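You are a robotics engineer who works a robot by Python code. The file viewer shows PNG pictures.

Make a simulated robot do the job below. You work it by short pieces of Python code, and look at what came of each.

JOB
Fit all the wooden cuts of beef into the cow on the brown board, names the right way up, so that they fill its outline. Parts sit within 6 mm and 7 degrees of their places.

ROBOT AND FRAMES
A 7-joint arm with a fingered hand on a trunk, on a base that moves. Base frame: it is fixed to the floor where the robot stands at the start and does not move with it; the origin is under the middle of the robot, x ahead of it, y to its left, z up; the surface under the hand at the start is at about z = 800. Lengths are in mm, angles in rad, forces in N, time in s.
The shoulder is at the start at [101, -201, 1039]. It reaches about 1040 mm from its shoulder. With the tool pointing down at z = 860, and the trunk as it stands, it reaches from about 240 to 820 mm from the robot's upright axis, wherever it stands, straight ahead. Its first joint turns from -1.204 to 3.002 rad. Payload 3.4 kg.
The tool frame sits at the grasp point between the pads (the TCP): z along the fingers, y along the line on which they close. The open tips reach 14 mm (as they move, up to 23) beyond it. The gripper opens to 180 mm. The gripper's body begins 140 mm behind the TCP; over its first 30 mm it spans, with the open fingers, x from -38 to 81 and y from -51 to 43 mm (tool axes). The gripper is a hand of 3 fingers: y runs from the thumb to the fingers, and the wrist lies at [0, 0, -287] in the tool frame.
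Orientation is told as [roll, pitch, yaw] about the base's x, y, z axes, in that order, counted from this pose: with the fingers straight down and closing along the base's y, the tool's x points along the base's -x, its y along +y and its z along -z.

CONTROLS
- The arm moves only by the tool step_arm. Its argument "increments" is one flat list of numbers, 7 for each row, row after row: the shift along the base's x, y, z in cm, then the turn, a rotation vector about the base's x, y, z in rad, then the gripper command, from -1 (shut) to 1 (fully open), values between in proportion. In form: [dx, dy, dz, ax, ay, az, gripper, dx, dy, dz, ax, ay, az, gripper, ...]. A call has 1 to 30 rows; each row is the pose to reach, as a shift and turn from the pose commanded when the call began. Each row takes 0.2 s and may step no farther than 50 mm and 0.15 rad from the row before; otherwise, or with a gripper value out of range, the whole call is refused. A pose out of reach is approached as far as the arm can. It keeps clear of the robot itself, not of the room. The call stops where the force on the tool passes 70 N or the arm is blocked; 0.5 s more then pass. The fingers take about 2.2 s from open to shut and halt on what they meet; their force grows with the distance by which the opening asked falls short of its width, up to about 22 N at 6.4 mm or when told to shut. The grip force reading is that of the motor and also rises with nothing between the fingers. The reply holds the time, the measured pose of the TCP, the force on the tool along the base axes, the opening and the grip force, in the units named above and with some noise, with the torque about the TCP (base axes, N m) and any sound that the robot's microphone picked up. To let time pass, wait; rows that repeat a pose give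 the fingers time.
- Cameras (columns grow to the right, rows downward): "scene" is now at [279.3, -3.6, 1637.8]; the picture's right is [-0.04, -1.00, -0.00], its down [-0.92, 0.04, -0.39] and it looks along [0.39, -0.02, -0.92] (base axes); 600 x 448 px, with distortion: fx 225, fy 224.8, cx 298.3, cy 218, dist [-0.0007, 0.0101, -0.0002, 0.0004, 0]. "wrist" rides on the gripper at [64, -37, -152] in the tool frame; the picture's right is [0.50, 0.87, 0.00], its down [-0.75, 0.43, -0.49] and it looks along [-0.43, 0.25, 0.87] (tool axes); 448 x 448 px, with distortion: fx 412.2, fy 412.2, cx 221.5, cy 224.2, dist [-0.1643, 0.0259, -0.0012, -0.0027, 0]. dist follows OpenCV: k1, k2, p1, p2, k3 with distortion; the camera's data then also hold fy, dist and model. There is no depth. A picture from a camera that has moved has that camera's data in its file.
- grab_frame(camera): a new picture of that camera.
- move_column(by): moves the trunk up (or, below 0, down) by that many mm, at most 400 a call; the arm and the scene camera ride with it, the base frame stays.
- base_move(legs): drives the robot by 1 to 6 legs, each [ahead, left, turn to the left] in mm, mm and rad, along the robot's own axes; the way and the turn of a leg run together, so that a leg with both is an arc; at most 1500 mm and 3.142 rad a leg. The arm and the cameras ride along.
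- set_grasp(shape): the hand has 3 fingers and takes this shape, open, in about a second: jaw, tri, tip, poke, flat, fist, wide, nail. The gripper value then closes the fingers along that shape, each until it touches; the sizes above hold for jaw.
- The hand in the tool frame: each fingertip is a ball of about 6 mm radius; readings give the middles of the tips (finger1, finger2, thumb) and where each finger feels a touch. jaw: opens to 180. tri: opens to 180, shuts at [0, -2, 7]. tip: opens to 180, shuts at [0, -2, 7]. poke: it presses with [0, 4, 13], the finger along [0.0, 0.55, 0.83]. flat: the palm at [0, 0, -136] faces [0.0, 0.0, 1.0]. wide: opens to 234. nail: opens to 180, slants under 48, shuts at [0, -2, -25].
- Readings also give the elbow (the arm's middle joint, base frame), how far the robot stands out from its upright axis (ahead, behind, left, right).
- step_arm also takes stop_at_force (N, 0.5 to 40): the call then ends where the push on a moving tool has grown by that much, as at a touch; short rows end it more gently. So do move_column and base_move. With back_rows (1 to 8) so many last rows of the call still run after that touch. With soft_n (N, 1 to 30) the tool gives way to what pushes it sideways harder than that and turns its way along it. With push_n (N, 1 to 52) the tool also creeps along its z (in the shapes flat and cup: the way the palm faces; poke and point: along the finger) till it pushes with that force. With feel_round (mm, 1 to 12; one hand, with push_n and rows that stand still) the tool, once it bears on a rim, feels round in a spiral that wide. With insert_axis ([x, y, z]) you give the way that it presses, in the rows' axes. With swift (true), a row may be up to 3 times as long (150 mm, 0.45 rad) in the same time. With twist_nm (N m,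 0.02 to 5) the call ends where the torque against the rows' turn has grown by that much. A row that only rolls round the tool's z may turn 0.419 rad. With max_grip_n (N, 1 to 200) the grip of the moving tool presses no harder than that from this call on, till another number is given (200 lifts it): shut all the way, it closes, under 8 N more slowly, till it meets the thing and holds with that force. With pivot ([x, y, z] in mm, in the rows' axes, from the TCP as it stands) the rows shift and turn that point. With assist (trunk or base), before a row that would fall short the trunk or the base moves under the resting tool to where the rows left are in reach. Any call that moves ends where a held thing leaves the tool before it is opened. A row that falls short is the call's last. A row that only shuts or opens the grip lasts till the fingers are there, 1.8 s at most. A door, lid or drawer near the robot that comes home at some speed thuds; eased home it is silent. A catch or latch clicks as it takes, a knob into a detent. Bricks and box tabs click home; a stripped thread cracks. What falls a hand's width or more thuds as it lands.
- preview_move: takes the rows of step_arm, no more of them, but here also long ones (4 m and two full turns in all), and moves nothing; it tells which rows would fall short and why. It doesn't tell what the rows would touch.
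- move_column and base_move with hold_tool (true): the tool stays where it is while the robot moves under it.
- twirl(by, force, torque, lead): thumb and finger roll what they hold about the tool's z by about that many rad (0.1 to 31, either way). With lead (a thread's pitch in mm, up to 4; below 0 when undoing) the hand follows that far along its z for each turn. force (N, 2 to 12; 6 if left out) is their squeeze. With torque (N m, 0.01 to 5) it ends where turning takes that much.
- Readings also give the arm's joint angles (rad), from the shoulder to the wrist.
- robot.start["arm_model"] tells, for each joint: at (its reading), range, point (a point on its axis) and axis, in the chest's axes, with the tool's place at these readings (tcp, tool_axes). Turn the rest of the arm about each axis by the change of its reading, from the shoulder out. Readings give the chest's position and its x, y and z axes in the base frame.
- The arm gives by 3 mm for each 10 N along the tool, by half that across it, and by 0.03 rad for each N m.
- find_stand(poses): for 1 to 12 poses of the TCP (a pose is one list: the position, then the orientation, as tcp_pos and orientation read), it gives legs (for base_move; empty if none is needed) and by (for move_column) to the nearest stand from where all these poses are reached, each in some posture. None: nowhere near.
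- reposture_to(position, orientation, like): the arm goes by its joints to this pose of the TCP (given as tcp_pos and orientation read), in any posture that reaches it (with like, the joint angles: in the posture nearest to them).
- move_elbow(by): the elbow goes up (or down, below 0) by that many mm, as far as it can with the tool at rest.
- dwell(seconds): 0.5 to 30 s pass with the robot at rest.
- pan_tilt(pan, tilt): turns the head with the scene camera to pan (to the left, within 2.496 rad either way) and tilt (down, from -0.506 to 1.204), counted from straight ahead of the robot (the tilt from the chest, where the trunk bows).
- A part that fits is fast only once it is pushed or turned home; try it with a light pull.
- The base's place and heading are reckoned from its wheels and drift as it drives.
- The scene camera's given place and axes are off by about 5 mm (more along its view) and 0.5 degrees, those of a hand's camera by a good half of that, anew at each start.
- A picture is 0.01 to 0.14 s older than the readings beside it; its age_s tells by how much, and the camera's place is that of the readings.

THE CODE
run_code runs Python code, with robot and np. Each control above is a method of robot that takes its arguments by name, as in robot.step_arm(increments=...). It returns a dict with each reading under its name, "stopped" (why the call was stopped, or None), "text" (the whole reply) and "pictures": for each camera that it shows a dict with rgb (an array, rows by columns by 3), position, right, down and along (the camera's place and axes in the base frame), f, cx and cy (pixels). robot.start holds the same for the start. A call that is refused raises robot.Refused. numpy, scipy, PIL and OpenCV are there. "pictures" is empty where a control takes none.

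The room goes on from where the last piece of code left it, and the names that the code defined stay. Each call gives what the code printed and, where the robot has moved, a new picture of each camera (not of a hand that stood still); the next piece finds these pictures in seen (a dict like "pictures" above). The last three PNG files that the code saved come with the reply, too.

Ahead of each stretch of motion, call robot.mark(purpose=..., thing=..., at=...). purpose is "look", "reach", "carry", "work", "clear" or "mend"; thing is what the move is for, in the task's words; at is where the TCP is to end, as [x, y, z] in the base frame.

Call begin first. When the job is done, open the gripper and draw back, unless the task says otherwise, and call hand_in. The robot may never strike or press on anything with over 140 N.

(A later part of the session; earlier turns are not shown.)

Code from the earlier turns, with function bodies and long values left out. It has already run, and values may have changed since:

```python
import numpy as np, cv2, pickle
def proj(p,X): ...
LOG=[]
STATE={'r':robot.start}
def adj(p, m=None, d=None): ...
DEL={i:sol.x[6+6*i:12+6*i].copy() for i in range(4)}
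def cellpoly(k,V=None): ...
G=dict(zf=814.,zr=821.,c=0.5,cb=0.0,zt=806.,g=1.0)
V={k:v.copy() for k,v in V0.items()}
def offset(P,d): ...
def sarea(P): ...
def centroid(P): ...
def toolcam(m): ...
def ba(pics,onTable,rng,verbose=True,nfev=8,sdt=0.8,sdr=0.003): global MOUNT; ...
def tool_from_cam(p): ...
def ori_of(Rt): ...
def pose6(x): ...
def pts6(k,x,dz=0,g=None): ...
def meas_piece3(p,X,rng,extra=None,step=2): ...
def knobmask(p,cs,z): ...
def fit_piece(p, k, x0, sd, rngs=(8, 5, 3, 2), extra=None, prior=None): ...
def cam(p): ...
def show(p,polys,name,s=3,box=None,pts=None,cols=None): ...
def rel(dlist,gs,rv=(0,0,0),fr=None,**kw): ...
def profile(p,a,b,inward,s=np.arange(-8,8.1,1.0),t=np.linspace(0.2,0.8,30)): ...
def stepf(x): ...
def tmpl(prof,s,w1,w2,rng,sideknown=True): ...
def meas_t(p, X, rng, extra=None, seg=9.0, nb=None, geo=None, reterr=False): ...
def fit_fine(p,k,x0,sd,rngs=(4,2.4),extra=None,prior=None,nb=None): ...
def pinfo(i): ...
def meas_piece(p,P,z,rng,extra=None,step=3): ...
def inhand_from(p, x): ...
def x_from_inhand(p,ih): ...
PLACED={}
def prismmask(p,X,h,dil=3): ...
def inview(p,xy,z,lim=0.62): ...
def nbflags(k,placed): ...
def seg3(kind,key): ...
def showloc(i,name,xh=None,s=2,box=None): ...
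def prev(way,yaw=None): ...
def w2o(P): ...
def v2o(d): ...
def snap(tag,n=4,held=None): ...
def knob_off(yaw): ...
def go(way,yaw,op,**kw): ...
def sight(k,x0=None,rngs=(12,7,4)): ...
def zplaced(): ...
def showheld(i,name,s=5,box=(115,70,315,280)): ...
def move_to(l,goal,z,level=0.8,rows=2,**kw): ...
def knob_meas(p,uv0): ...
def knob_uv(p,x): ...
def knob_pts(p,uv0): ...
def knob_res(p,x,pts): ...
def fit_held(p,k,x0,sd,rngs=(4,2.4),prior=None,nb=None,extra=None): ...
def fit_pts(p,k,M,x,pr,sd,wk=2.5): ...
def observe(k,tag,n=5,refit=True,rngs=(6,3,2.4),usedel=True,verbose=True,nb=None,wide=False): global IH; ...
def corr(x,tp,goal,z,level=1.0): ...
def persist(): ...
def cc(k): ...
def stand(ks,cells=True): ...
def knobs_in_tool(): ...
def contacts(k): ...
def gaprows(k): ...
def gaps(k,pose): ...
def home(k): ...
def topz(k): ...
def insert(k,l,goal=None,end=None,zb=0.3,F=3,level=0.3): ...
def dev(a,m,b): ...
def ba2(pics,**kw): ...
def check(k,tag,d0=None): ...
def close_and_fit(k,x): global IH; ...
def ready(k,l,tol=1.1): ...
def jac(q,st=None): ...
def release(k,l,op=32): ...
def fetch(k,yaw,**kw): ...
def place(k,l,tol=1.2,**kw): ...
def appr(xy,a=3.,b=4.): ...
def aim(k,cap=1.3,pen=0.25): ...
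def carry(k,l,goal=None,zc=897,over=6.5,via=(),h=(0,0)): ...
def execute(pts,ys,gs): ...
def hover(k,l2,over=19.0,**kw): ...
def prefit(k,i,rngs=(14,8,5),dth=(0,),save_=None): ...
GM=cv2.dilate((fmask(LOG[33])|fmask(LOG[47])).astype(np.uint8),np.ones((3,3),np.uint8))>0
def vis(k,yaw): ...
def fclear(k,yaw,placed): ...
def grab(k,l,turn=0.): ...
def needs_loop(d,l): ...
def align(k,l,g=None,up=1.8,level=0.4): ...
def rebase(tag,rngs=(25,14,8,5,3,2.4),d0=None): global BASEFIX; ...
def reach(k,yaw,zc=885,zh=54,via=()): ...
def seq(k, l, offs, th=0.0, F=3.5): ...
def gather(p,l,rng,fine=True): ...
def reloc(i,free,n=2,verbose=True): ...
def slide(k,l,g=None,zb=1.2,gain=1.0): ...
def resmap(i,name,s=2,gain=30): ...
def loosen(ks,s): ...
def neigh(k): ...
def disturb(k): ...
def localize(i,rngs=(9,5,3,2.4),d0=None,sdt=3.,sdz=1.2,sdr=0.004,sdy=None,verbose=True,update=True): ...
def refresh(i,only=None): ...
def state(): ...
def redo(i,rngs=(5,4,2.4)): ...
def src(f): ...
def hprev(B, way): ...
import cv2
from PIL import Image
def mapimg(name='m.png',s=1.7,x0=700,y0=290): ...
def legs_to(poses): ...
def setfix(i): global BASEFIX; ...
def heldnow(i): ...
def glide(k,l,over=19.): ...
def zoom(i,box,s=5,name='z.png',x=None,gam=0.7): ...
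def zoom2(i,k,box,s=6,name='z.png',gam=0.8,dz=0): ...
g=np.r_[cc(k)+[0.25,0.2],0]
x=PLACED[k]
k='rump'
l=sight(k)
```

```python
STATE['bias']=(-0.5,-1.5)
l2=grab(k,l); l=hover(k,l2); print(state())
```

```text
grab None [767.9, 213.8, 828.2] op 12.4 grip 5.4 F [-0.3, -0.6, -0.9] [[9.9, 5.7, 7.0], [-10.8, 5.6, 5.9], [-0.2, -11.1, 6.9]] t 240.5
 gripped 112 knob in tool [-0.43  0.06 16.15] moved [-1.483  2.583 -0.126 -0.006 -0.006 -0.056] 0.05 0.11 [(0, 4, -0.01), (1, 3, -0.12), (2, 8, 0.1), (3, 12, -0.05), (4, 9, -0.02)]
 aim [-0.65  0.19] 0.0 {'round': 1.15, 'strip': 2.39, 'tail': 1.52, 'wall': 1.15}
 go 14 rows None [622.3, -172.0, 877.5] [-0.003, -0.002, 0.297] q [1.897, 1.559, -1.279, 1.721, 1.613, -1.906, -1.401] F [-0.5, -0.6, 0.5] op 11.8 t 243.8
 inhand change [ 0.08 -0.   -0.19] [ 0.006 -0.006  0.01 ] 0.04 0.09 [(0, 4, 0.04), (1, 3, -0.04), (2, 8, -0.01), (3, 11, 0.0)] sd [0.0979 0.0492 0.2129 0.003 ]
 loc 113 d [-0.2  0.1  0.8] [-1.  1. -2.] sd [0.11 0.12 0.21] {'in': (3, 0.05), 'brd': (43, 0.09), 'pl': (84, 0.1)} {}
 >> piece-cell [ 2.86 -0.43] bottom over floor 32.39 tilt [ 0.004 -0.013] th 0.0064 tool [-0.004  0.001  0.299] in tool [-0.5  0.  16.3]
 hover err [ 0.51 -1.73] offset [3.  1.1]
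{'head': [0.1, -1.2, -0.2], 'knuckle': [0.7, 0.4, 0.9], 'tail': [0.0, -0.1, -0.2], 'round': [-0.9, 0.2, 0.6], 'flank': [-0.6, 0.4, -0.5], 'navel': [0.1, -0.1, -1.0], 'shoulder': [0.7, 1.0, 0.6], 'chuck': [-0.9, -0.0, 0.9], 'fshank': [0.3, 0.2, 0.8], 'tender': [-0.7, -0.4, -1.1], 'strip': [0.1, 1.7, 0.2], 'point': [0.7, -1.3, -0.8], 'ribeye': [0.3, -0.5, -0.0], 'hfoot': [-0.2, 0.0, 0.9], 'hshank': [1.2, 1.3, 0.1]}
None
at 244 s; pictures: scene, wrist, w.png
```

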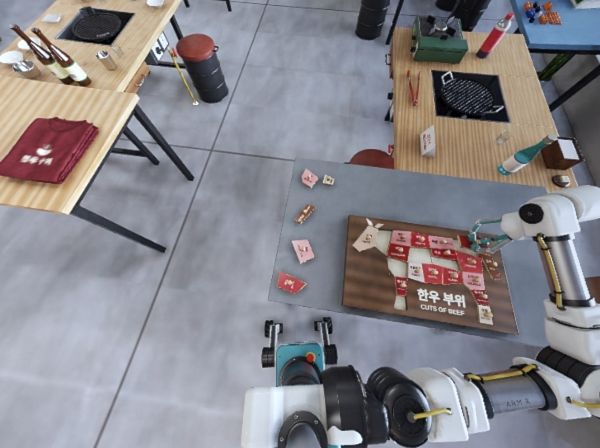

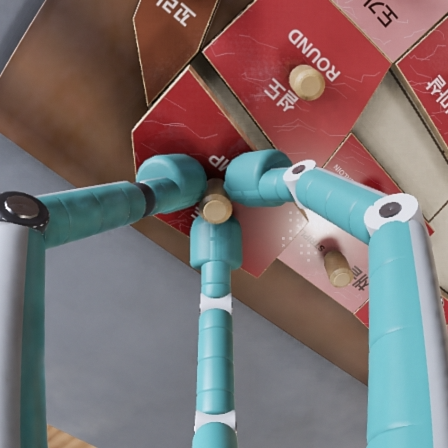

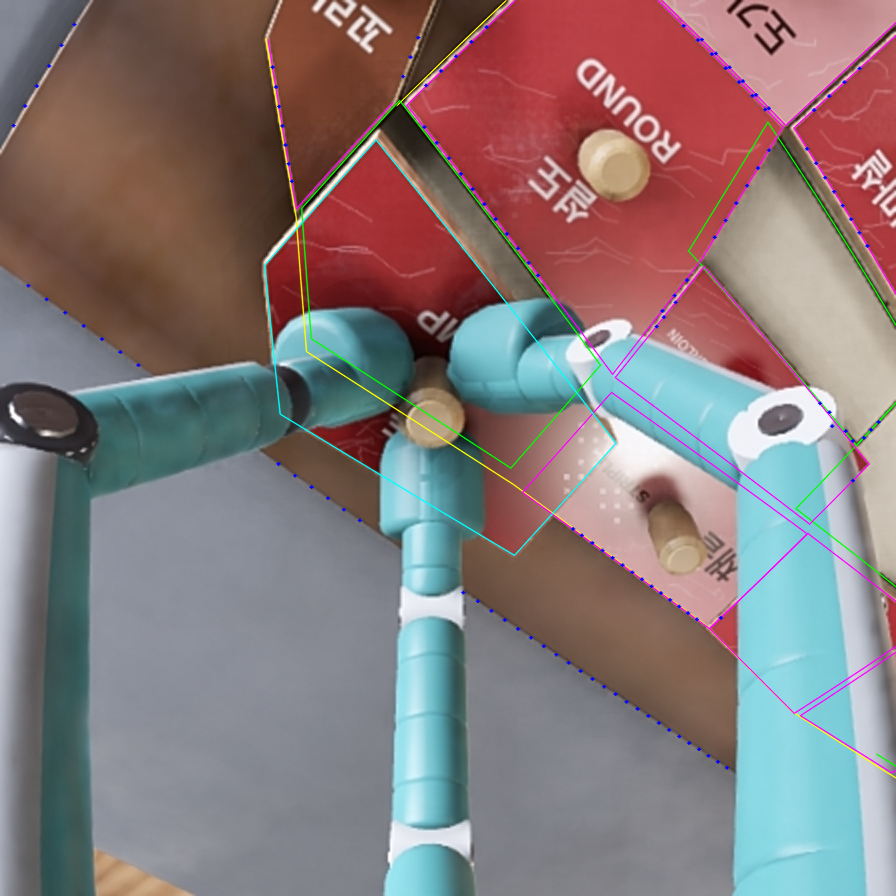

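```python
l=place(k,l,tol=1.2); disturb(k)
```

```text
align 2 [ -3.68   0.58 -18.48] [-0.      0.     -0.0064] None F [0.0, 0.6, -1.9] t 244.6
 inhand change [-0.07  0.    0.15] [ 0.003 -0.     0.002] 0.07 0.05 [(0, 5, 0.1), (1, 3, -0.09), (2, 8, 0.05), (3, 10, 0.02), (4, 1, -0.08)] sd [0.0627 0.0456 0.1327 0.0016]
 loc 114 d [-1.4 -0.4  0.2] [-2.  0. -0.] sd [0.08 0.1  0.17] {'in': (1, 0.12), 'brd': (39, 0.11), 'pl': (83, 0.07)} {}
 >> piece-cell [-1.54 -0.05] bottom over floor 14.04 tilt [ 0.008 -0.016] th 0.0089 tool [-0.004 -0.002  0.3  ] in tool [-0.4  0.1 16.2]
 gaps {'round': 0.32, 'strip': 2.24, 'tail': 0.9, 'wall': 1.41} off aim [-0.89 -0.24]
 insert [  0.7    0.15 -14.24] [-0.      0.     -0.0089]  F [-0.6, -0.2, 1.1] T [0.02, 0.0, -0.01] op 11.9 6.0 t 245.7
 inhand change [-0.04 -0.08  0.47] [0.005 0.008 0.   ] 0.23 0.09 [(0, 5, 0.27), (1, 3, -0.34), (2, 8, 0.11), (3, 11, -0.01), (4, 2, -0.13)] sd [0.0619 0.0484 0.1318 0.0014]
 loc 115 d [-0.7  0.   0.6] [ 1. -1.  1.] sd [0.07 0.11 0.17] {'brd': (36, 0.06), 'pl': (69, 0.05)} {}
 >> piece-cell [-0.6   0.64] bottom over floor 0.23 tilt [ 0.017 -0.008] th -0.0018 tool [ 0.001 -0.002  0.288] in tool [-0.4 -0.  15.7]
 gaps {'round': 1.05, 'strip': 1.98, 'tail': 1.79, 'wall': 0.94} off home [-0.6   0.64]
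at 246 s; pictures: scene, wrist, w1.png
```

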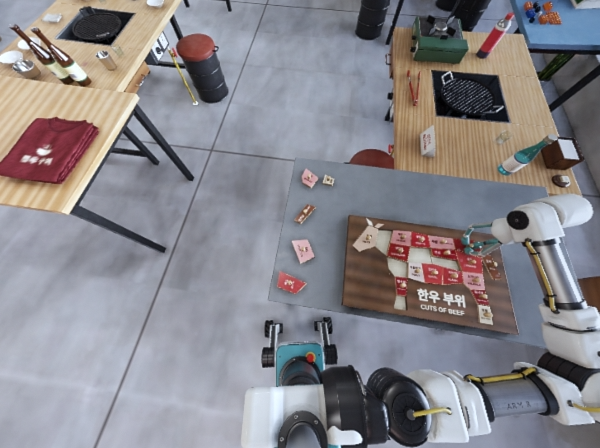

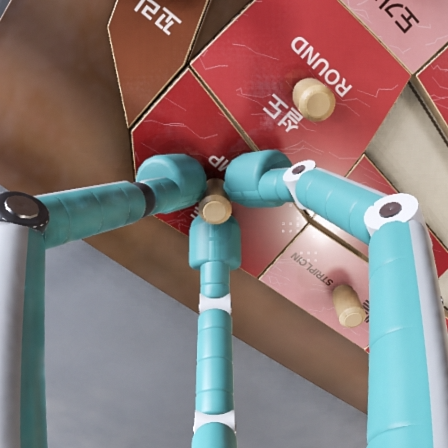

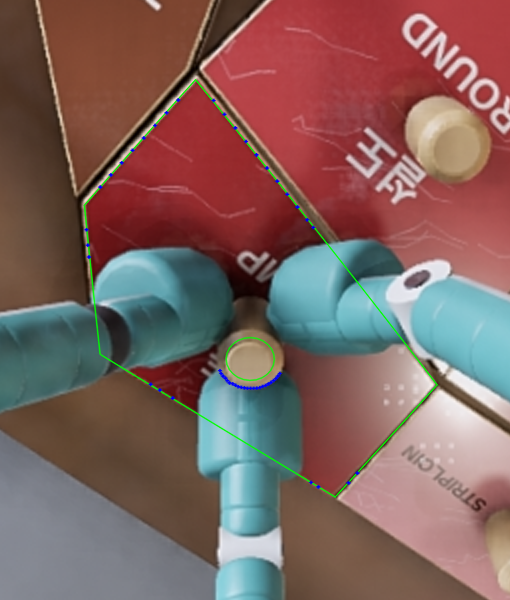

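```python
l=release(k,l); print(state())
for j in ['neck','skirt','srib','brisket','ffoot']:
    g=aim(j); print(j,(g[:2]-cc(j)).round(2),round(g[2],4),gaps(j,g),gaps(j,np.r_[cc(j),0]))
print(cellpoly('neck',V).round(1),cellpoly('head',V).round(1),cellpoly('skirt',V).round(1))
```

```text
release None [621.2, -169.3, 868.2] F [0.5, 0.4, -1.1] op 38.0 None t 248.1
 loc 116 d [-0.8 -0.6  0.9] [-1. -0. -1.] sd [0.2  0.19 0.23] {'brd': (43, 0.17), 'pl': (106, 0.06)} {}
 == placed rump [-0.57  0.66] -0.0041 0.16 [(0, 6, 0.05), (1, 1, -0.02), (2, 6, -0.07), (3, 9, 0.08), (4, 1, -0.57)] free fit z 1.32 tilt [0.009 0.035] {'round': 0.88, 'strip': 2.22, 'tail': 1.82, 'wall': 0.8}
{'head': [0.1, -1.2, -0.2], 'knuckle': [0.7, 0.4, 0.6], 'tail': [-0.0, 0.1, -0.2], 'round': [-0.8, 0.2, 0.5], 'flank': [-0.5, 0.2, -0.2], 'navel': [0.1, -0.1, -1.0], 'shoulder': [0.7, 1.0, 0.6], 'chuck': [-0.9, -0.0, 0.9], 'fshank': [0.3, 0.2, 0.8], 'tender': [-0.5, -0.3, -0.6], 'strip': [0.0, 1.9, -0.3], 'point': [0.7, -1.3, -0.8], 'ribeye': [0.2, -0.4, -0.1], 'hfoot': [-0.2, 0.0, 0.9], 'hshank': [1.2, 1.3, 0.1], 'rump': [-0.6, 0.7, -0.4]}
None
neck [0.   0.01] -0.0016 {'chuck': 1.04, 'head': -0.11, 'shoulder': -0.11, 'wall': 0.48} {'chuck': 1.11, 'head': -0.16, 'shoulder': -0.12, 'wall': 0.55}
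skirt [-0.39  0.27] -0.0064 {'flank': 1.01, 'navel': 0.95, 'round': 0.95, 'tender': 0.95} {'flank': 1.58, 'navel': 1.09, 'round': 0.59, 'tender': 0.36}
srib [0.18 0.  ] -0.006 {'navel': 0.92, 'point': 0.92, 'ribeye': 0.92, 'shoulder': 1.79, 'tender': 1.21} {'navel': 0.79, 'point': 0.47, 'ribeye': 1.23, 'shoulder': 2.04, 'tender': 1.29}
brisket [ 0.51 -0.77] 0.0057 {'fshank': 1.21, 'point': 1.3, 'shoulder': 1.21, 'wall': 1.21} {'fshank': 0.61, 'point': 2.28, 'shoulder': 1.52, 'wall': 0.55}
ffoot [0. 0.] 0.0 {'fshank': 1.32, 'wall': 0.55} {'fshank': 1.32, 'wall': 0.55}
[[608.9 153.9]
 [619.   98.8]
 [512.7 110.4]
 [537.7 156.5]] [[614.9 192. ]
 [608.9 153.9]
 [537.7 156.5]
 [501.7 210.7]
 [518.9 238.9]] [[ 555.9  -46.5]
 [ 561.3 -134.5]
 [ 524.7 -148.4]
 [ 526.4  -53.9]]
at 248 s; pictures: scene, wrist, b.png
```

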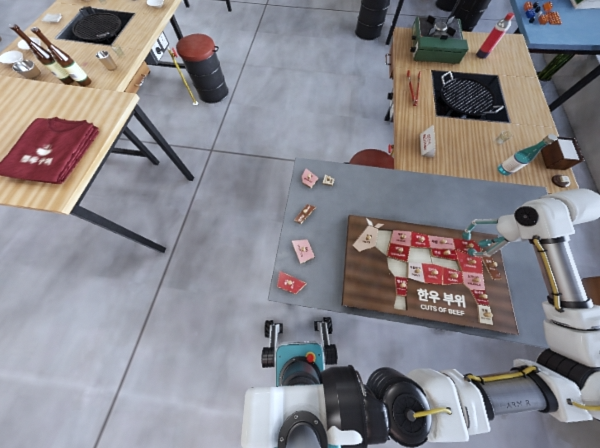

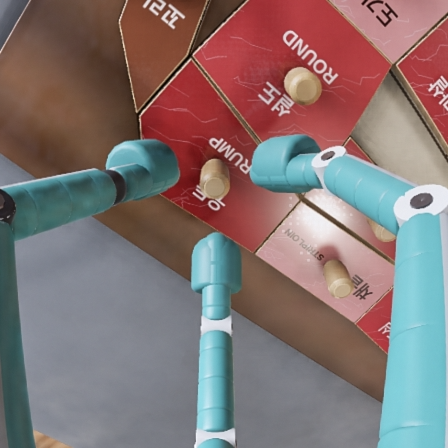

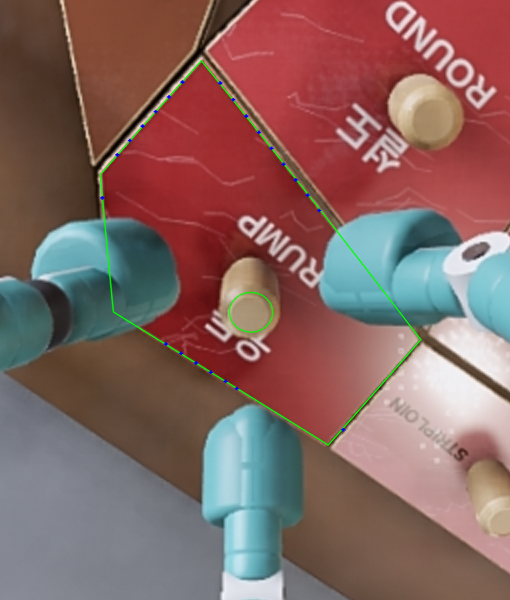

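```python
k='neck'; reach(k,0.8,via=[np.r_[w2o([520,150,887])],np.r_[w2o([430,340,886])]]); l=sight(k)
```

```text
go 18 rows None [327.3, 419.1, 866.3] [0.0, -0.004, 0.799] q [2.011, 0.435, -1.286, 2.461, 1.936, -1.674, -0.005] F [0.4, -0.1, 0.0] op 43.5 t 252.4
 sight 117 neck [332.819 427.186 812.089  -0.003   0.001   1.512] vs [332.73 424.64   1.51] 0.08 [(0, 6, 0.09), (1, 11, -0.09), (2, 9, 0.07), (3, 7, -0.05)]
at 252 s; pictures: scene, wrist, a.png
```

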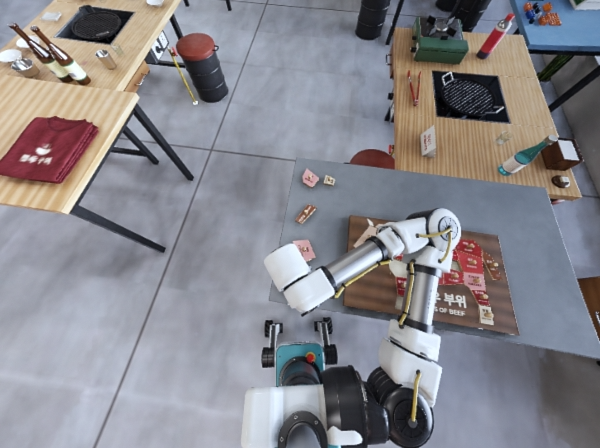

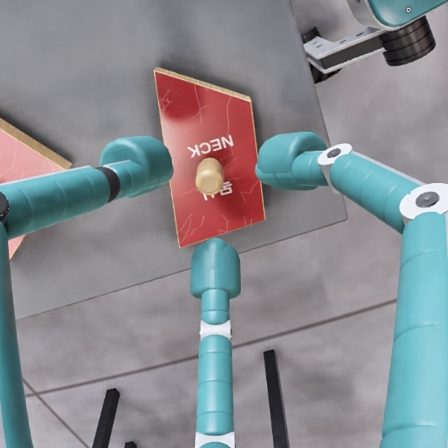

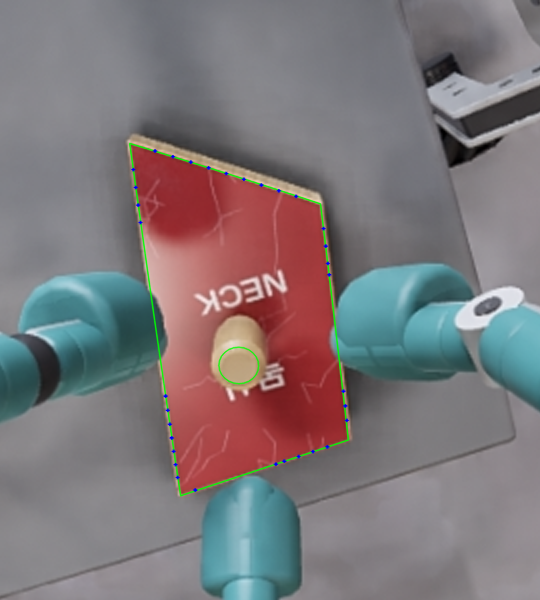

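```python
cand=[]
for i,e in enumerate(LOG):
    try:
        if i not in DEL: continue
        p=adj(e,None,DEL[i]); X=np.array([[632,160,G['zr']]]); uv=proj(p,X)[0]
        if 30<uv[0]<418 and 30<uv[1]<418 and (X[0]-p['position'])@p['along']>0 and not GM[int(uv[1]),int(uv[0])]: cand.append((round(np.linalg.norm(X[0]-p['position'])),i,uv.round()))
    except Exception as ex: pass
cand.sort(key=lambda a:a[0]); print(cand[:10])
ims=[]
for _,i,uv in cand[:4]:
    u,v=int(uv[0]),int(uv[1]); a=np.pad(np.array(LOG[i]['rgb']),((80,80),(80,80),(0,0)))[v:v+160,u:u+160]; ims.append(cv2.resize(a,None,fx=3,fy=3,interpolation=cv2.INTER_CUBIC))
Image.fromarray(np.vstack([np.hstack(ims[:2]),np.hstack(ims[2:4])])).save('z.png')
```

```text
[(233, 8, array([181., 318.])), (233, 9, array([181., 318.])), (233, 10, array([185., 320.])), (235, 57, array([396., 214.])), (238, 56, array([393., 214.])), (244, 60, array([391., 213.])), (250, 55, array([386., 200.])), (251, 7, array([182., 289.])), (366, 67, array([361., 416.])), (383, 41, array([354., 416.]))]
at 252 s; pictures: z.png
```

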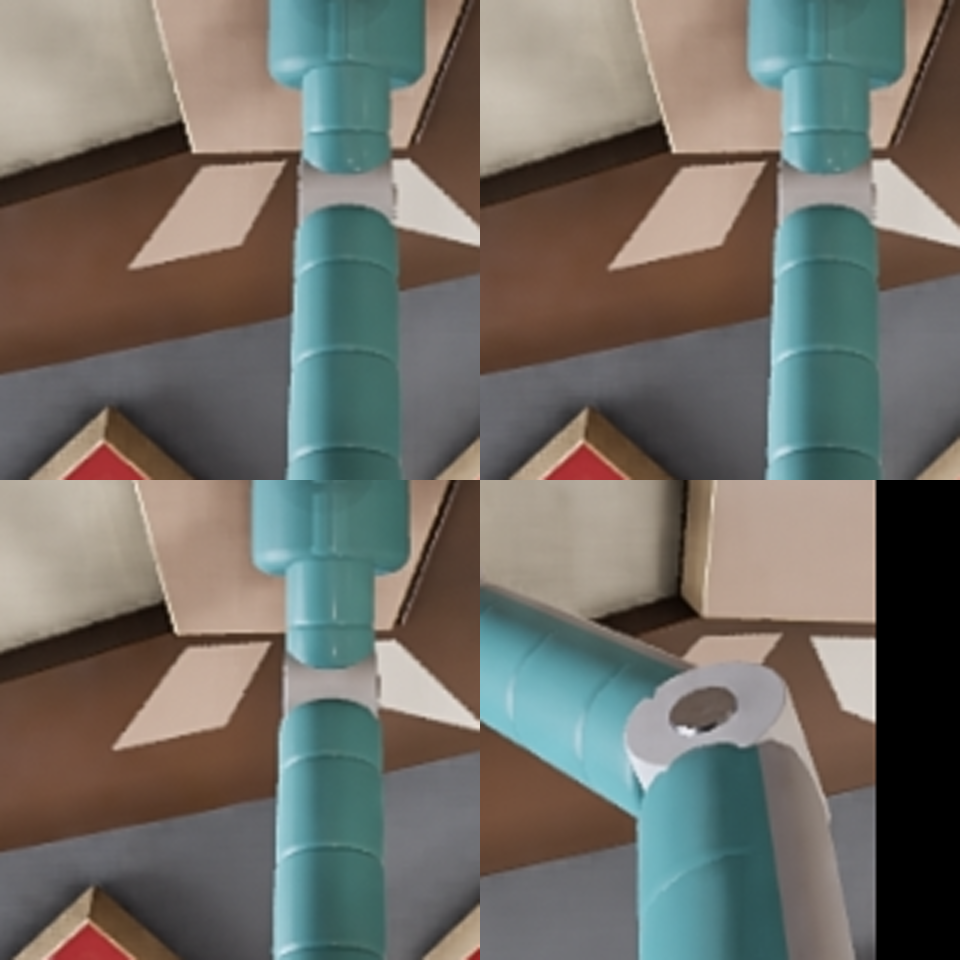

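```python
def hover2(k,l2,g,over=19.,**kw):
    h=appr(g,2,2.5); carry(k,l2,goal=g+np.r_[h,0],over=over,h=appr(g,2.5,3.5),**kw)
    l=observe(k,k+'_hover',rngs=(10,5,3,2.4),usedel=False,wide=True); showloc(len(LOG)-1,'w.png',l['x'],s=2); print(' hover err',(l['x'][:2]-g[:2]-h).round(2),'offset',h.round(1)); return l
STATE['bias']=(0,-1.5)
l2=grab(k,l); gN=np.r_[cc(k)+[30,-2.3],0]; l=hover2(k,l2,gN,over=16,via=[w2o([450,320,900])]); print(state()); print(gaps(k,gN))
```

```text
grab None [334.2, 422.1, 830.3] op 11.7 grip 6.1 F [-0.2, 0.7, 0.4] [[9.0, 5.2, 7.1], [-9.2, 5.1, 6.5], [-0.3, -11.7, 6.8]] t 255.0
 gripped 118 knob in tool [-0.87 -0.85 17.67] moved [ 2.369 -2.795  1.457 -0.007 -0.001 -0.01 ] 0.15 0.1 [(0, 4, 0.09), (1, 17, -0.24), (2, 12, 0.1), (3, 8, -0.28)]
 go 16 rows None [597.5, 125.3, 874.4] [0.001, 0.004, -0.705] q [1.998, 1.218, -1.375, 2.105, 1.789, -1.831, 0.353] F [0.7, -0.1, -0.5] op 11.7 t 258.7
 inhand change [ 0.03 -0.08  0.03] [-0.01   0.018 -0.013] 0.2 0.1 [(0, 4, 0.04), (1, 17, -0.46), (2, 12, 0.17), (3, 8, -0.27)] sd [0.0841 0.0405 0.1613 0.0013]
 loc 119 d [-0.7 -0.9  0.5] [ 1. -0.  2.] sd [0.08 0.11 0.17] {'rim': (11, 0.22), 'brd': (24, 0.2), 'pl': (87, 0.2)} {'head': [-0.1, 0.2], 'shoulder': [-0.3, 0.1]}
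 >> piece-cell [28.53 -0.95] bottom over floor 28.67 tilt [-0.006  0.033] th -0.016 tool [ 0.002  0.004 -0.7  ] in tool [-0.9 -0.9 17.6]
 hover err [-3.48 -1.14] offset [2.  2.5]
{'head': [-0.0, -1.0, -0.4], 'knuckle': [0.7, 0.4, 0.6], 'tail': [-0.0, 0.1, -0.2], 'round': [-0.8, 0.2, 0.5], 'flank': [-0.5, 0.2, -0.2], 'navel': [0.1, -0.1, -1.0], 'shoulder': [0.4, 1.1, 0.8], 'chuck': [-0.7, -0.2, 0.9], 'fshank': [0.3, 0.2, 0.8], 'tender': [-0.5, -0.3, -0.6], 'strip': [0.0, 1.9, -0.3], 'point': [0.7, -1.3, -0.8], 'ribeye': [0.3, -0.6, 0.1], 'hfoot': [-0.2, 0.0, 0.9], 'hshank': [1.2, 1.3, 0.1], 'rump': [-0.6, 0.7, -0.4]}
None
{'chuck': 2.23, 'head': 1.13, 'shoulder': 0.78, 'wall': -28.54}
at 259 s; pictures: scene, wrist, w.png
```

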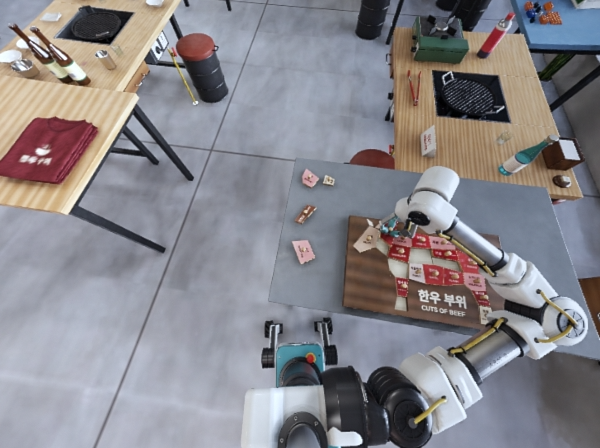

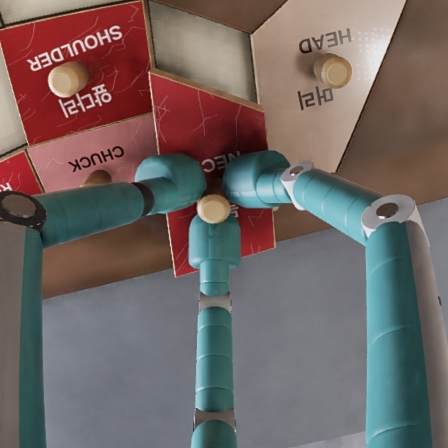

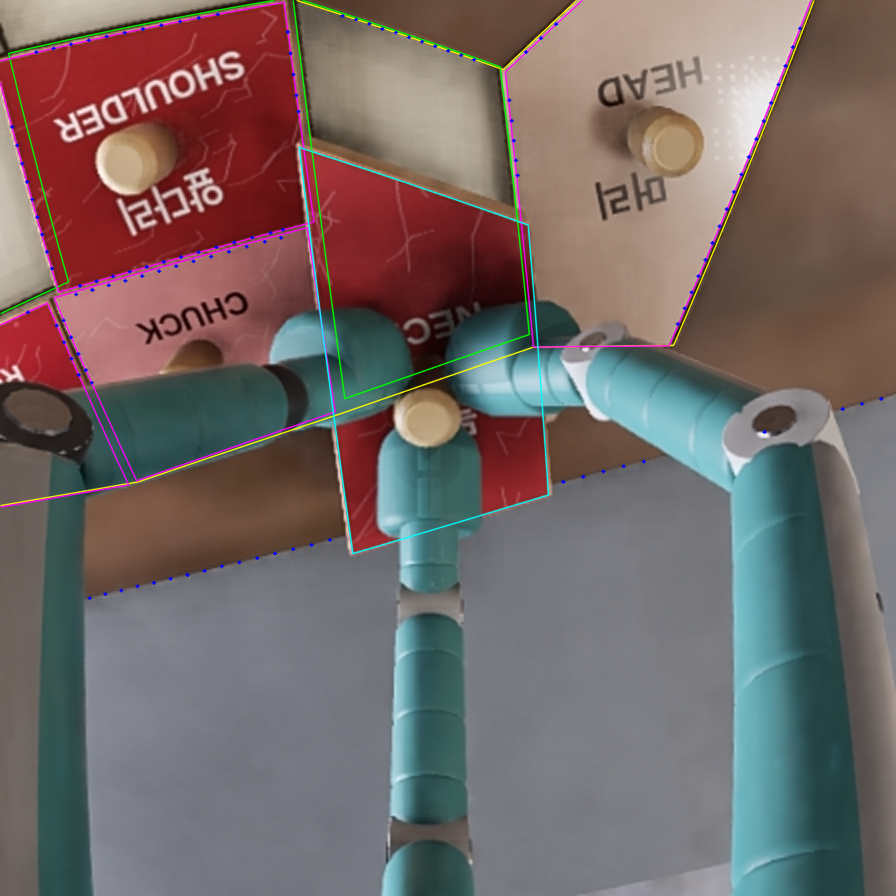

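```python
gN=np.r_[cc(k)+[30,-2.2],0]
d,rv=corr(l['x'],l['tp'],gN,zplaced()+2.2,1.5); dd=v2o(d); print(d,rv)
r=rel([dd*[.85,.85,.4],dd],[-1,-1],v2o(rv)); print(r['stopped'],r['contact_force'],r['time_s'])
l=observe(k,k+'_low'); print(gaps(k,np.r_[l['x'][:2],l['x'][5]])); showheld(len(LOG)-1,'w1.png',s=3,box=(120,40,320,300)); print(state())
```

```text
[  0.37220827  -1.43278912 -14.34012345] [ 0.00864557 -0.04967224  0.01601445]
None [-0.2, 0.1, -0.4] 259.6
 inhand change [-0.01 -0.01  0.01] [-0.002  0.001 -0.001] 0.2 0.1 [(0, 4, 0.0), (1, 16, -0.44), (2, 12, 0.19), (3, 8, -0.29)] sd [0.0887 0.0391 0.1523 0.0013]
 loc 120 d [-2.2 -0.9 -0.4] [1. 0. 1.] sd [0.06 0.09 0.14] {'rim': (8, 0.1), 'brd': (23, 0.08), 'pl': (66, 0.09)} {}
 >> piece-cell [30.8  -1.46] bottom over floor 15.11 tilt [ 0.005 -0.016] th 0.0011 tool [ 0.043 -0.026 -0.682] in tool [-0.9 -0.9 17.6]
{'chuck': 3.24, 'head': 0.22, 'shoulder': 1.65, 'wall': -29.53}
{'head': [-0.1, -0.8, -0.7], 'knuckle': [0.7, 0.4, 0.6], 'tail': [-0.0, 0.1, -0.2], 'round': [-0.8, 0.2, 0.5], 'flank': [-0.5, 0.2, -0.2], 'navel': [0.1, -0.1, -1.0], 'shoulder': [0.4, 1.1, 0.9], 'chuck': [-0.7, -0.3, 1.2], 'fshank': [0.3, 0.2, 0.8], 'tender': [-0.5, -0.3, -0.6], 'strip': [0.0, 1.9, -0.3], 'point': [0.7, -1.3, -0.8], 'ribeye': [0.3, -0.6, 0.1], 'hfoot': [-0.2, 0.0, 0.9], 'hshank': [1.2, 1.3, 0.1], 'rump': [-0.6, 0.7, -0.4]}
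None
at 260 s; pictures: scene, wrist, w1.png
```

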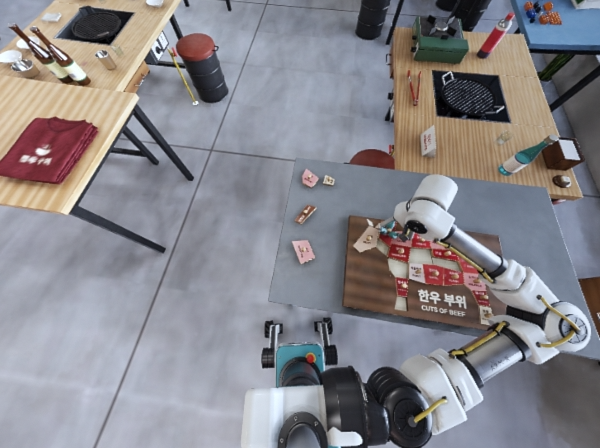

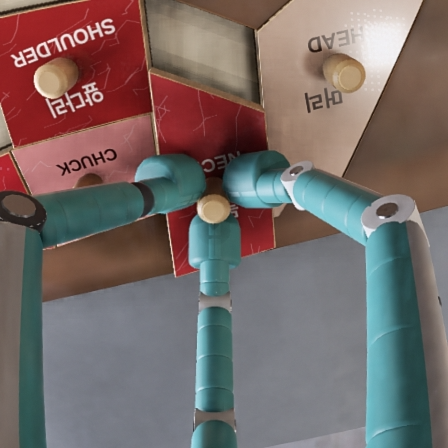

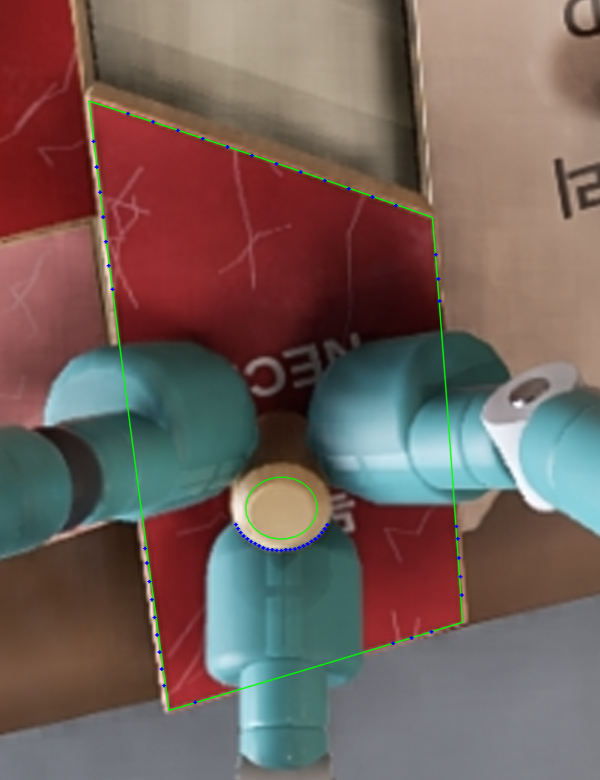

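```python
l=seq(k,l,[(29,-2.3,10.3),(15,-1.7,10.2),(0.3,-0.9,10.2)],th=0.002,F=3.5); disturb(k); redo(len(LOG)-1); print(state())
```

```text
seq [[-2.01, -0.89, -4.81], [-16.0, -0.24, -4.91], [-30.7, 0.62, -4.91]] [-0.      0.      0.0009]  F [-0.2, 0.3, -0.4] T [0.01, -0.03, 0.01] t 261.6
 inhand change [-0.03 -0.34  0.16] [-0.006 -0.008 -0.006] 0.15 0.12 [(0, 4, 0.05), (1, 17, -0.3), (2, 12, 0.15), (3, 8, -0.26)] sd [0.0874 0.0379 0.1508 0.0013]
 loc 121 d [-3.4 -1.6 -0.1] [ 5. -9. -1.] sd [0.1  0.07 0.14] {'rim': (7, 0.13), 'brd': (31, 0.21), 'pl': (80, 0.14)} {'head': [-0.2, 0.2], 'shoulder': [0.2, 0.1]}
 >> piece-cell [0.81 0.66] bottom over floor 7.19 tilt [ 0.001 -0.032] th -0.0056 tool [ 0.05  -0.03  -0.683] in tool [-1.1 -1.2 17.5]
 gaps {'chuck': 1.98, 'head': -0.4, 'shoulder': 0.39, 'wall': -0.45}
 loc 121 d [-2.8 -1.2  1.6] [ 5. -3.  1.] sd [0.29 0.15 0.23] {'rim': (6, 0.06), 'brd': (33, 0.1), 'pl': (78, 0.06)} {'chuck': [0.4, -0.3], 'head': [-0.4, 1.0], 'shoulder': [-0.1, -0.3]}
  held [0.39 1.04] -0.004 8.31 {'chuck': 2.62, 'head': 0.1, 'shoulder': 1.08, 'wall': -0.09}
{'head': [-0.7, 0.4, -0.8], 'knuckle': [0.7, 0.4, 0.6], 'tail': [-0.0, 0.1, -0.2], 'round': [-0.8, 0.2, 0.5], 'flank': [-0.5, 0.2, -0.2], 'navel': [0.1, -0.1, -1.0], 'shoulder': [0.5, 0.9, 0.7], 'chuck': [-0.3, -0.8, 1.1], 'fshank': [0.3, 0.2, 0.8], 'tender': [-0.5, -0.3, -0.6], 'strip': [0.0, 1.9, -0.3], 'point': [0.7, -1.3, -0.8], 'ribeye': [0.1, -0.8, 0.1], 'hfoot': [-0.2, 0.0, 0.9], 'hshank': [1.2, 1.3, 0.1], 'rump': [-0.6, 0.7, -0.4]}
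None
at 262 s; pictures: scene, wrist, w1.png
```

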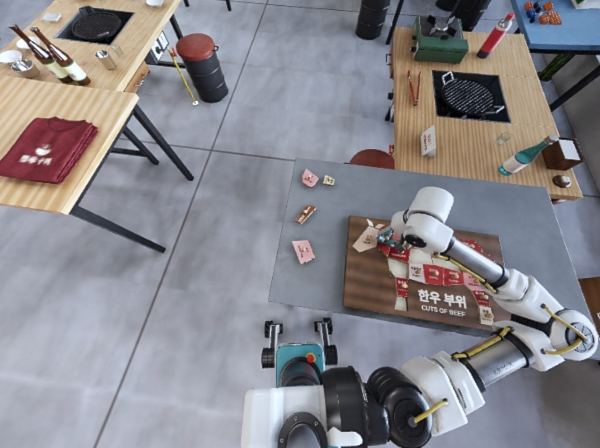

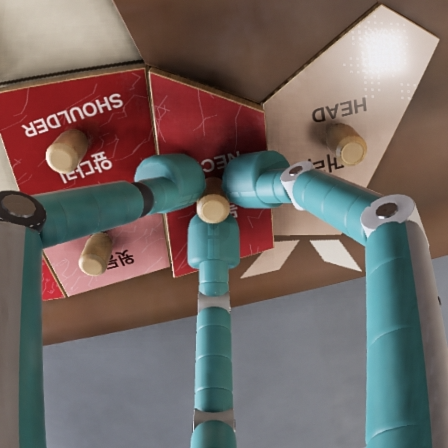

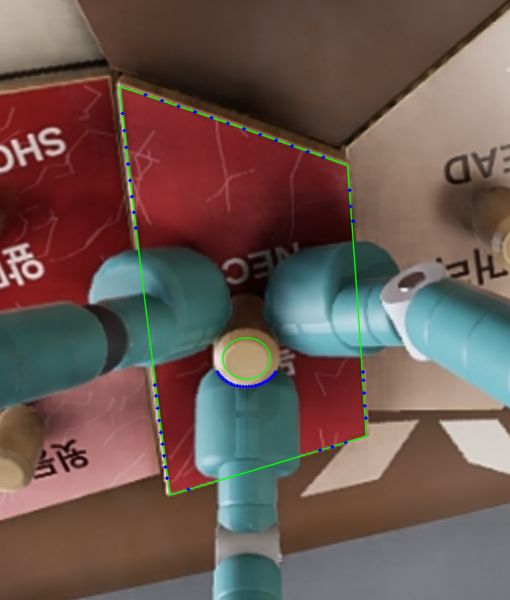

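```python
l=LOG[121]; print(l['x'][:2]-cc(k),l['x'][2]-G['hp']-G['zf'],l['x'][3:])
g=np.r_[cc(k)+[-0.1,0.0],0]; l=insert(k,l,goal=g,end=g,zb=0.0,level=0.6); disturb(k); print(state())
```

```text
[0.3924209  1.04279534] 8.308897979494077 [ 0.00061105 -0.02606617 -0.00400544]
 insert [-0.35 -1.04 -8.29] [-0.0004  0.0156  0.004 ] stopped in row 3:  F [-0.7, 0.0, -1.0] T [-0.02, 0.0, 0.02] op 12.1 8.2 t 263.0
 inhand change [-0.15 -0.01  0.05] [ 0.012 -0.032  0.016] 0.24 0.08 [(0, 4, -0.01), (1, 17, -0.25), (2, 12, 0.19), (3, 8, -0.3)] sd [0.0857 0.0392 0.1522 0.0013]
 loc 122 d [-0.8 -1.6  1.3] [ 3. -2.  2.] sd [0.18 0.11 0.16] {'rim': (7, 0.29), 'brd': (31, 0.12), 'pl': (74, 0.04)} {}
 >> piece-cell [-0.71  0.17] bottom over floor 4.68 tilt [ 0.009 -0.039] th 0.0115 tool [ 0.031 -0.013 -0.681] in tool [-1.  -1.3 17.4]
 gaps {'chuck': 2.3, 'head': 0.54, 'shoulder': -0.03, 'wall': -0.24} off home [-0.61  0.17]
{'head': [-0.7, 0.4, -0.8], 'knuckle': [0.7, 0.4, 0.6], 'tail': [-0.0, 0.1, -0.2], 'round': [-0.8, 0.2, 0.5], 'flank': [-0.5, 0.2, -0.2], 'navel': [0.1, -0.1, -1.0], 'shoulder': [0.5, 0.8, 0.7], 'chuck': [-0.3, -0.7, 1.0], 'fshank': [0.3, 0.2, 0.8], 'tender': [-0.5, -0.3, -0.6], 'strip': [0.0, 1.9, -0.3], 'point': [0.7, -1.3, -0.8], 'ribeye': [0.1, -0.9, 0.1], 'hfoot': [-0.2, 0.0, 0.9], 'hshank': [1.2, 1.3, 0.1], 'rump': [-0.6, 0.7, -0.4]}
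None
at 263 s; pictures: scene, wrist, w1.png
```

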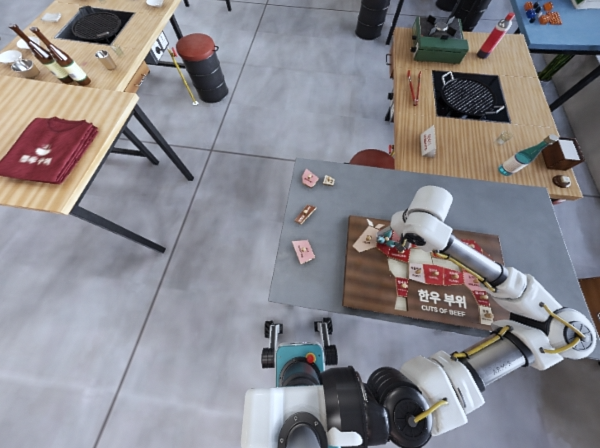

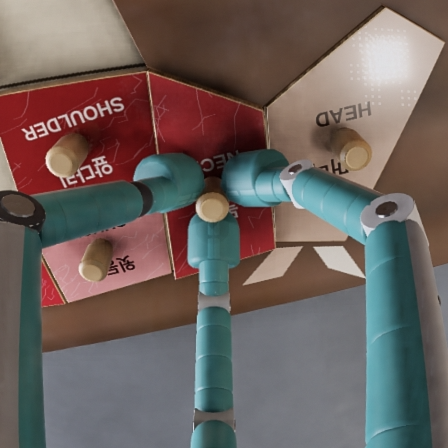

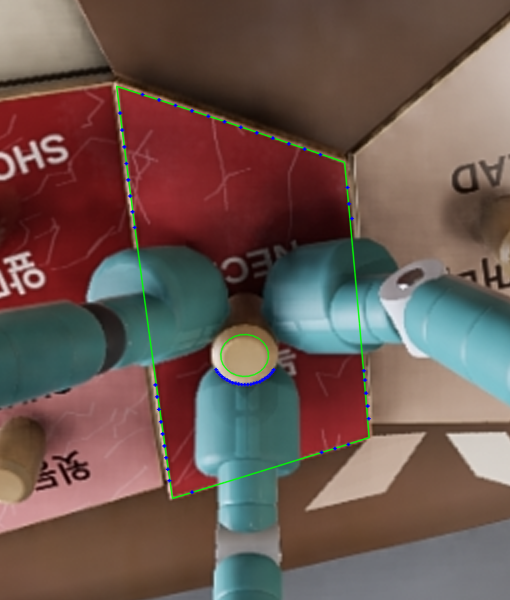

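```python
d,rv=corr(l['x'],l['tp'],np.r_[cc(k)+[-0.2,-0.1],0.004],G['zf']+0.3,0.5); dd=v2o(d)
r=rel([dd*[1,1,.5],dd],[-1,-1],v2o(rv),stop_at_force=4); print(d,rv,r['stopped'],r['contact_force'],r['time_s'])
l=observe(k,k+'_in',nb=nbflags(k,PLACED)); print(gaps(k,np.r_[l['x'][:2],l['x'][5]])); showheld(len(LOG)-1,'w1.png',s=2,box=(90,30,345,330)); disturb(k)
```

```text
[ 0.62044309 -0.23562347 -4.36687162] [-0.00455021  0.01948127 -0.00747737] None [0.4, 0.1, -0.9] 263.8
 inhand change [ 0.04  0.01 -0.15] [-0.     0.004 -0.006] 0.16 0.08 [(0, 4, 0.04), (1, 17, -0.18), (2, 12, 0.15), (3, 7, -0.18)] sd [0.0807 0.0361 0.1495 0.0012]
 loc 123 d [-0.8 -1.9  0.6] [2. 1. 2.] sd [0.28 0.17 0.22] {'rim': (7, 0.28), 'brd': (31, 0.13), 'pl': (68, 0.04)} {'shoulder': [0.0, -0.5]}
 >> piece-cell [ 0.11 -0.72] bottom over floor 0.84 tilt [ 0.005 -0.015] th 0.0046 tool [ 0.015  0.    -0.682] in tool [-1.1 -1.2 17.6]
{'chuck': 1.27, 'head': 1.64, 'shoulder': -0.08, 'wall': 0.41}
at 264 s; pictures: scene, wrist, w1.png
```

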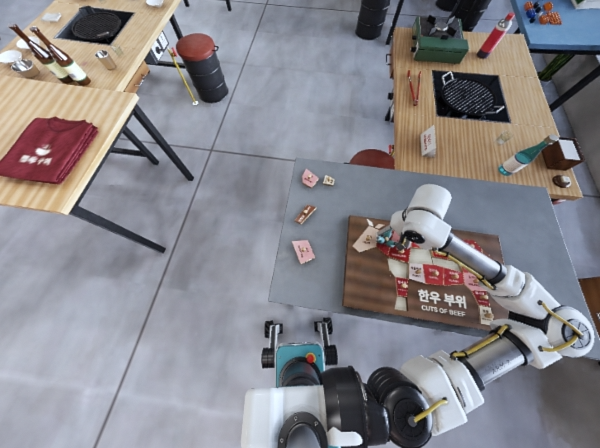

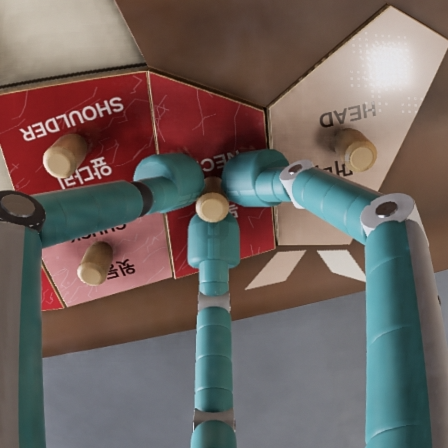

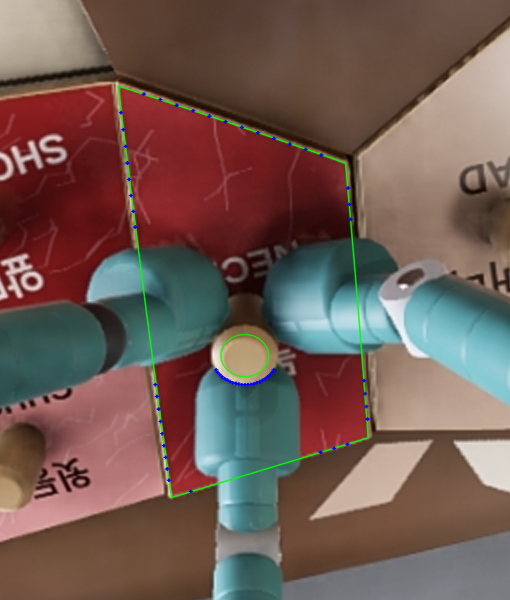

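```python
l=release(k,l); print(state())
print([(round(float(y),2),round(float(vis('skirt',y)),2),round(float(fclear('skirt',y,PLACED)),1)) for y in np.arange(-1.8,-0.8,0.08)])
for j in ['tender','flank','navel','round','strip']: print(j,(cc(j)-cc('skirt')).round(1))
```

```text
release None [568.7, 125.9, 868.1] F [-0.1, -0.2, 0.9] op 34.4 None t 266.0
 loc 124 d [-3.6 -1.   0.7] [3. 1. 0.] sd [0.31 0.16 0.24] {'rim': (7, 0.16), 'brd': (37, 0.1), 'pl': (92, 0.05)} {'shoulder': [-0.2, -0.3]}
 == placed neck [-0.2  -0.82] 0.0042 0.13 [(0, 3, 0.05), (1, 14, -0.14), (2, 9, 0.09), (3, 6, -0.17)] free fit z 0.56 tilt [0.005 0.011] {'chuck': 1.21, 'head': 1.75, 'shoulder': 0.16, 'wall': 0.73}
{'head': [-0.7, 0.5, -1.0], 'knuckle': [0.7, 0.4, 0.6], 'tail': [-0.0, 0.1, -0.2], 'round': [-0.8, 0.2, 0.5], 'flank': [-0.5, 0.2, -0.2], 'navel': [0.1, -0.1, -1.0], 'shoulder': [0.3, -0.0, 0.4], 'chuck': [-0.3, -0.9, 0.9], 'fshank': [0.3, 0.2, 0.8], 'tender': [-0.5, -0.3, -0.6], 'strip': [0.0, 1.9, -0.3], 'point': [0.7, -1.3, -0.8], 'ribeye': [0.3, -1.1, 0.3], 'hfoot': [-0.2, 0.0, 0.9], 'hshank': [1.2, 1.3, 0.1], 'rump': [-0.6, 0.7, -0.4], 'neck': [-0.2, -0.8, 0.4]}
None
[(-1.8, 0.46, 1.3), (-1.72, 0.47, 3.4), (-1.64, 0.47, 5.5), (-1.56, 0.47, 5.9), (-1.48, 0.48, 4.6), (-1.4, 0.53, 3.7), (-1.32, 0.64, 3.0), (-1.24, 0.86, 2.7), (-1.16, 0.68, 2.8), (-1.08, 0.53, 3.3), (-1.0, 0.46, 4.1), (-0.92, 0.47, 3.6), (-0.84, 0.49, 1.5)]
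tender [33.6  8.7]
flank [-43.4 -15.9]
navel [-51.   48.6]
round [ 22.3 -75.8]
strip [71.9 21.4]
at 266 s; pictures: scene, wrist, b.png
```

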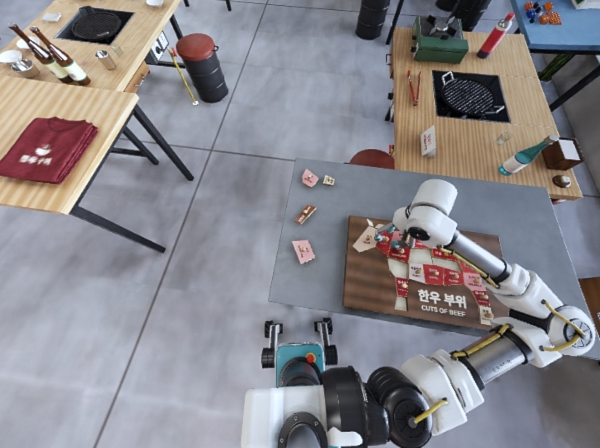

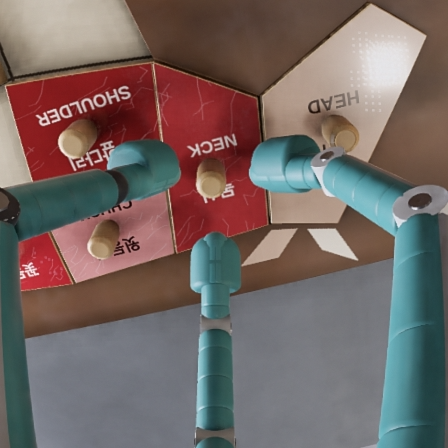

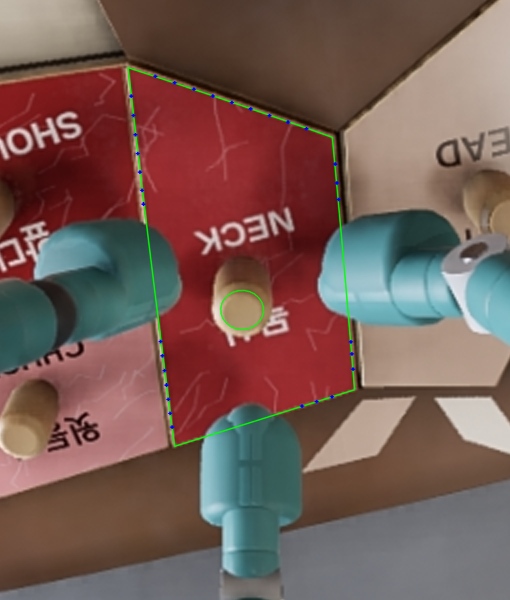

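```python
k='skirt'; reach(k,-0.44); l=sight(k)
```

```text
go 10 rows None [608.3, 434.1, 868.9] [-0.004, -0.003, -0.449] q [1.977, 0.485, -1.424, 1.745, 1.719, -1.759, 0.457] F [0.0, 0.7, 0.4] op 40.7 t 268.4
 sight 125 skirt [609.119 440.784 812.133  -0.001   0.001   1.129] vs [608.6  440.27   1.14] 0.07 [(0, 11, 0.06), (1, 6, 0.07), (2, 18, 0.07), (3, 4, 0.01)]
at 268 s; pictures: scene, wrist, a.png
```

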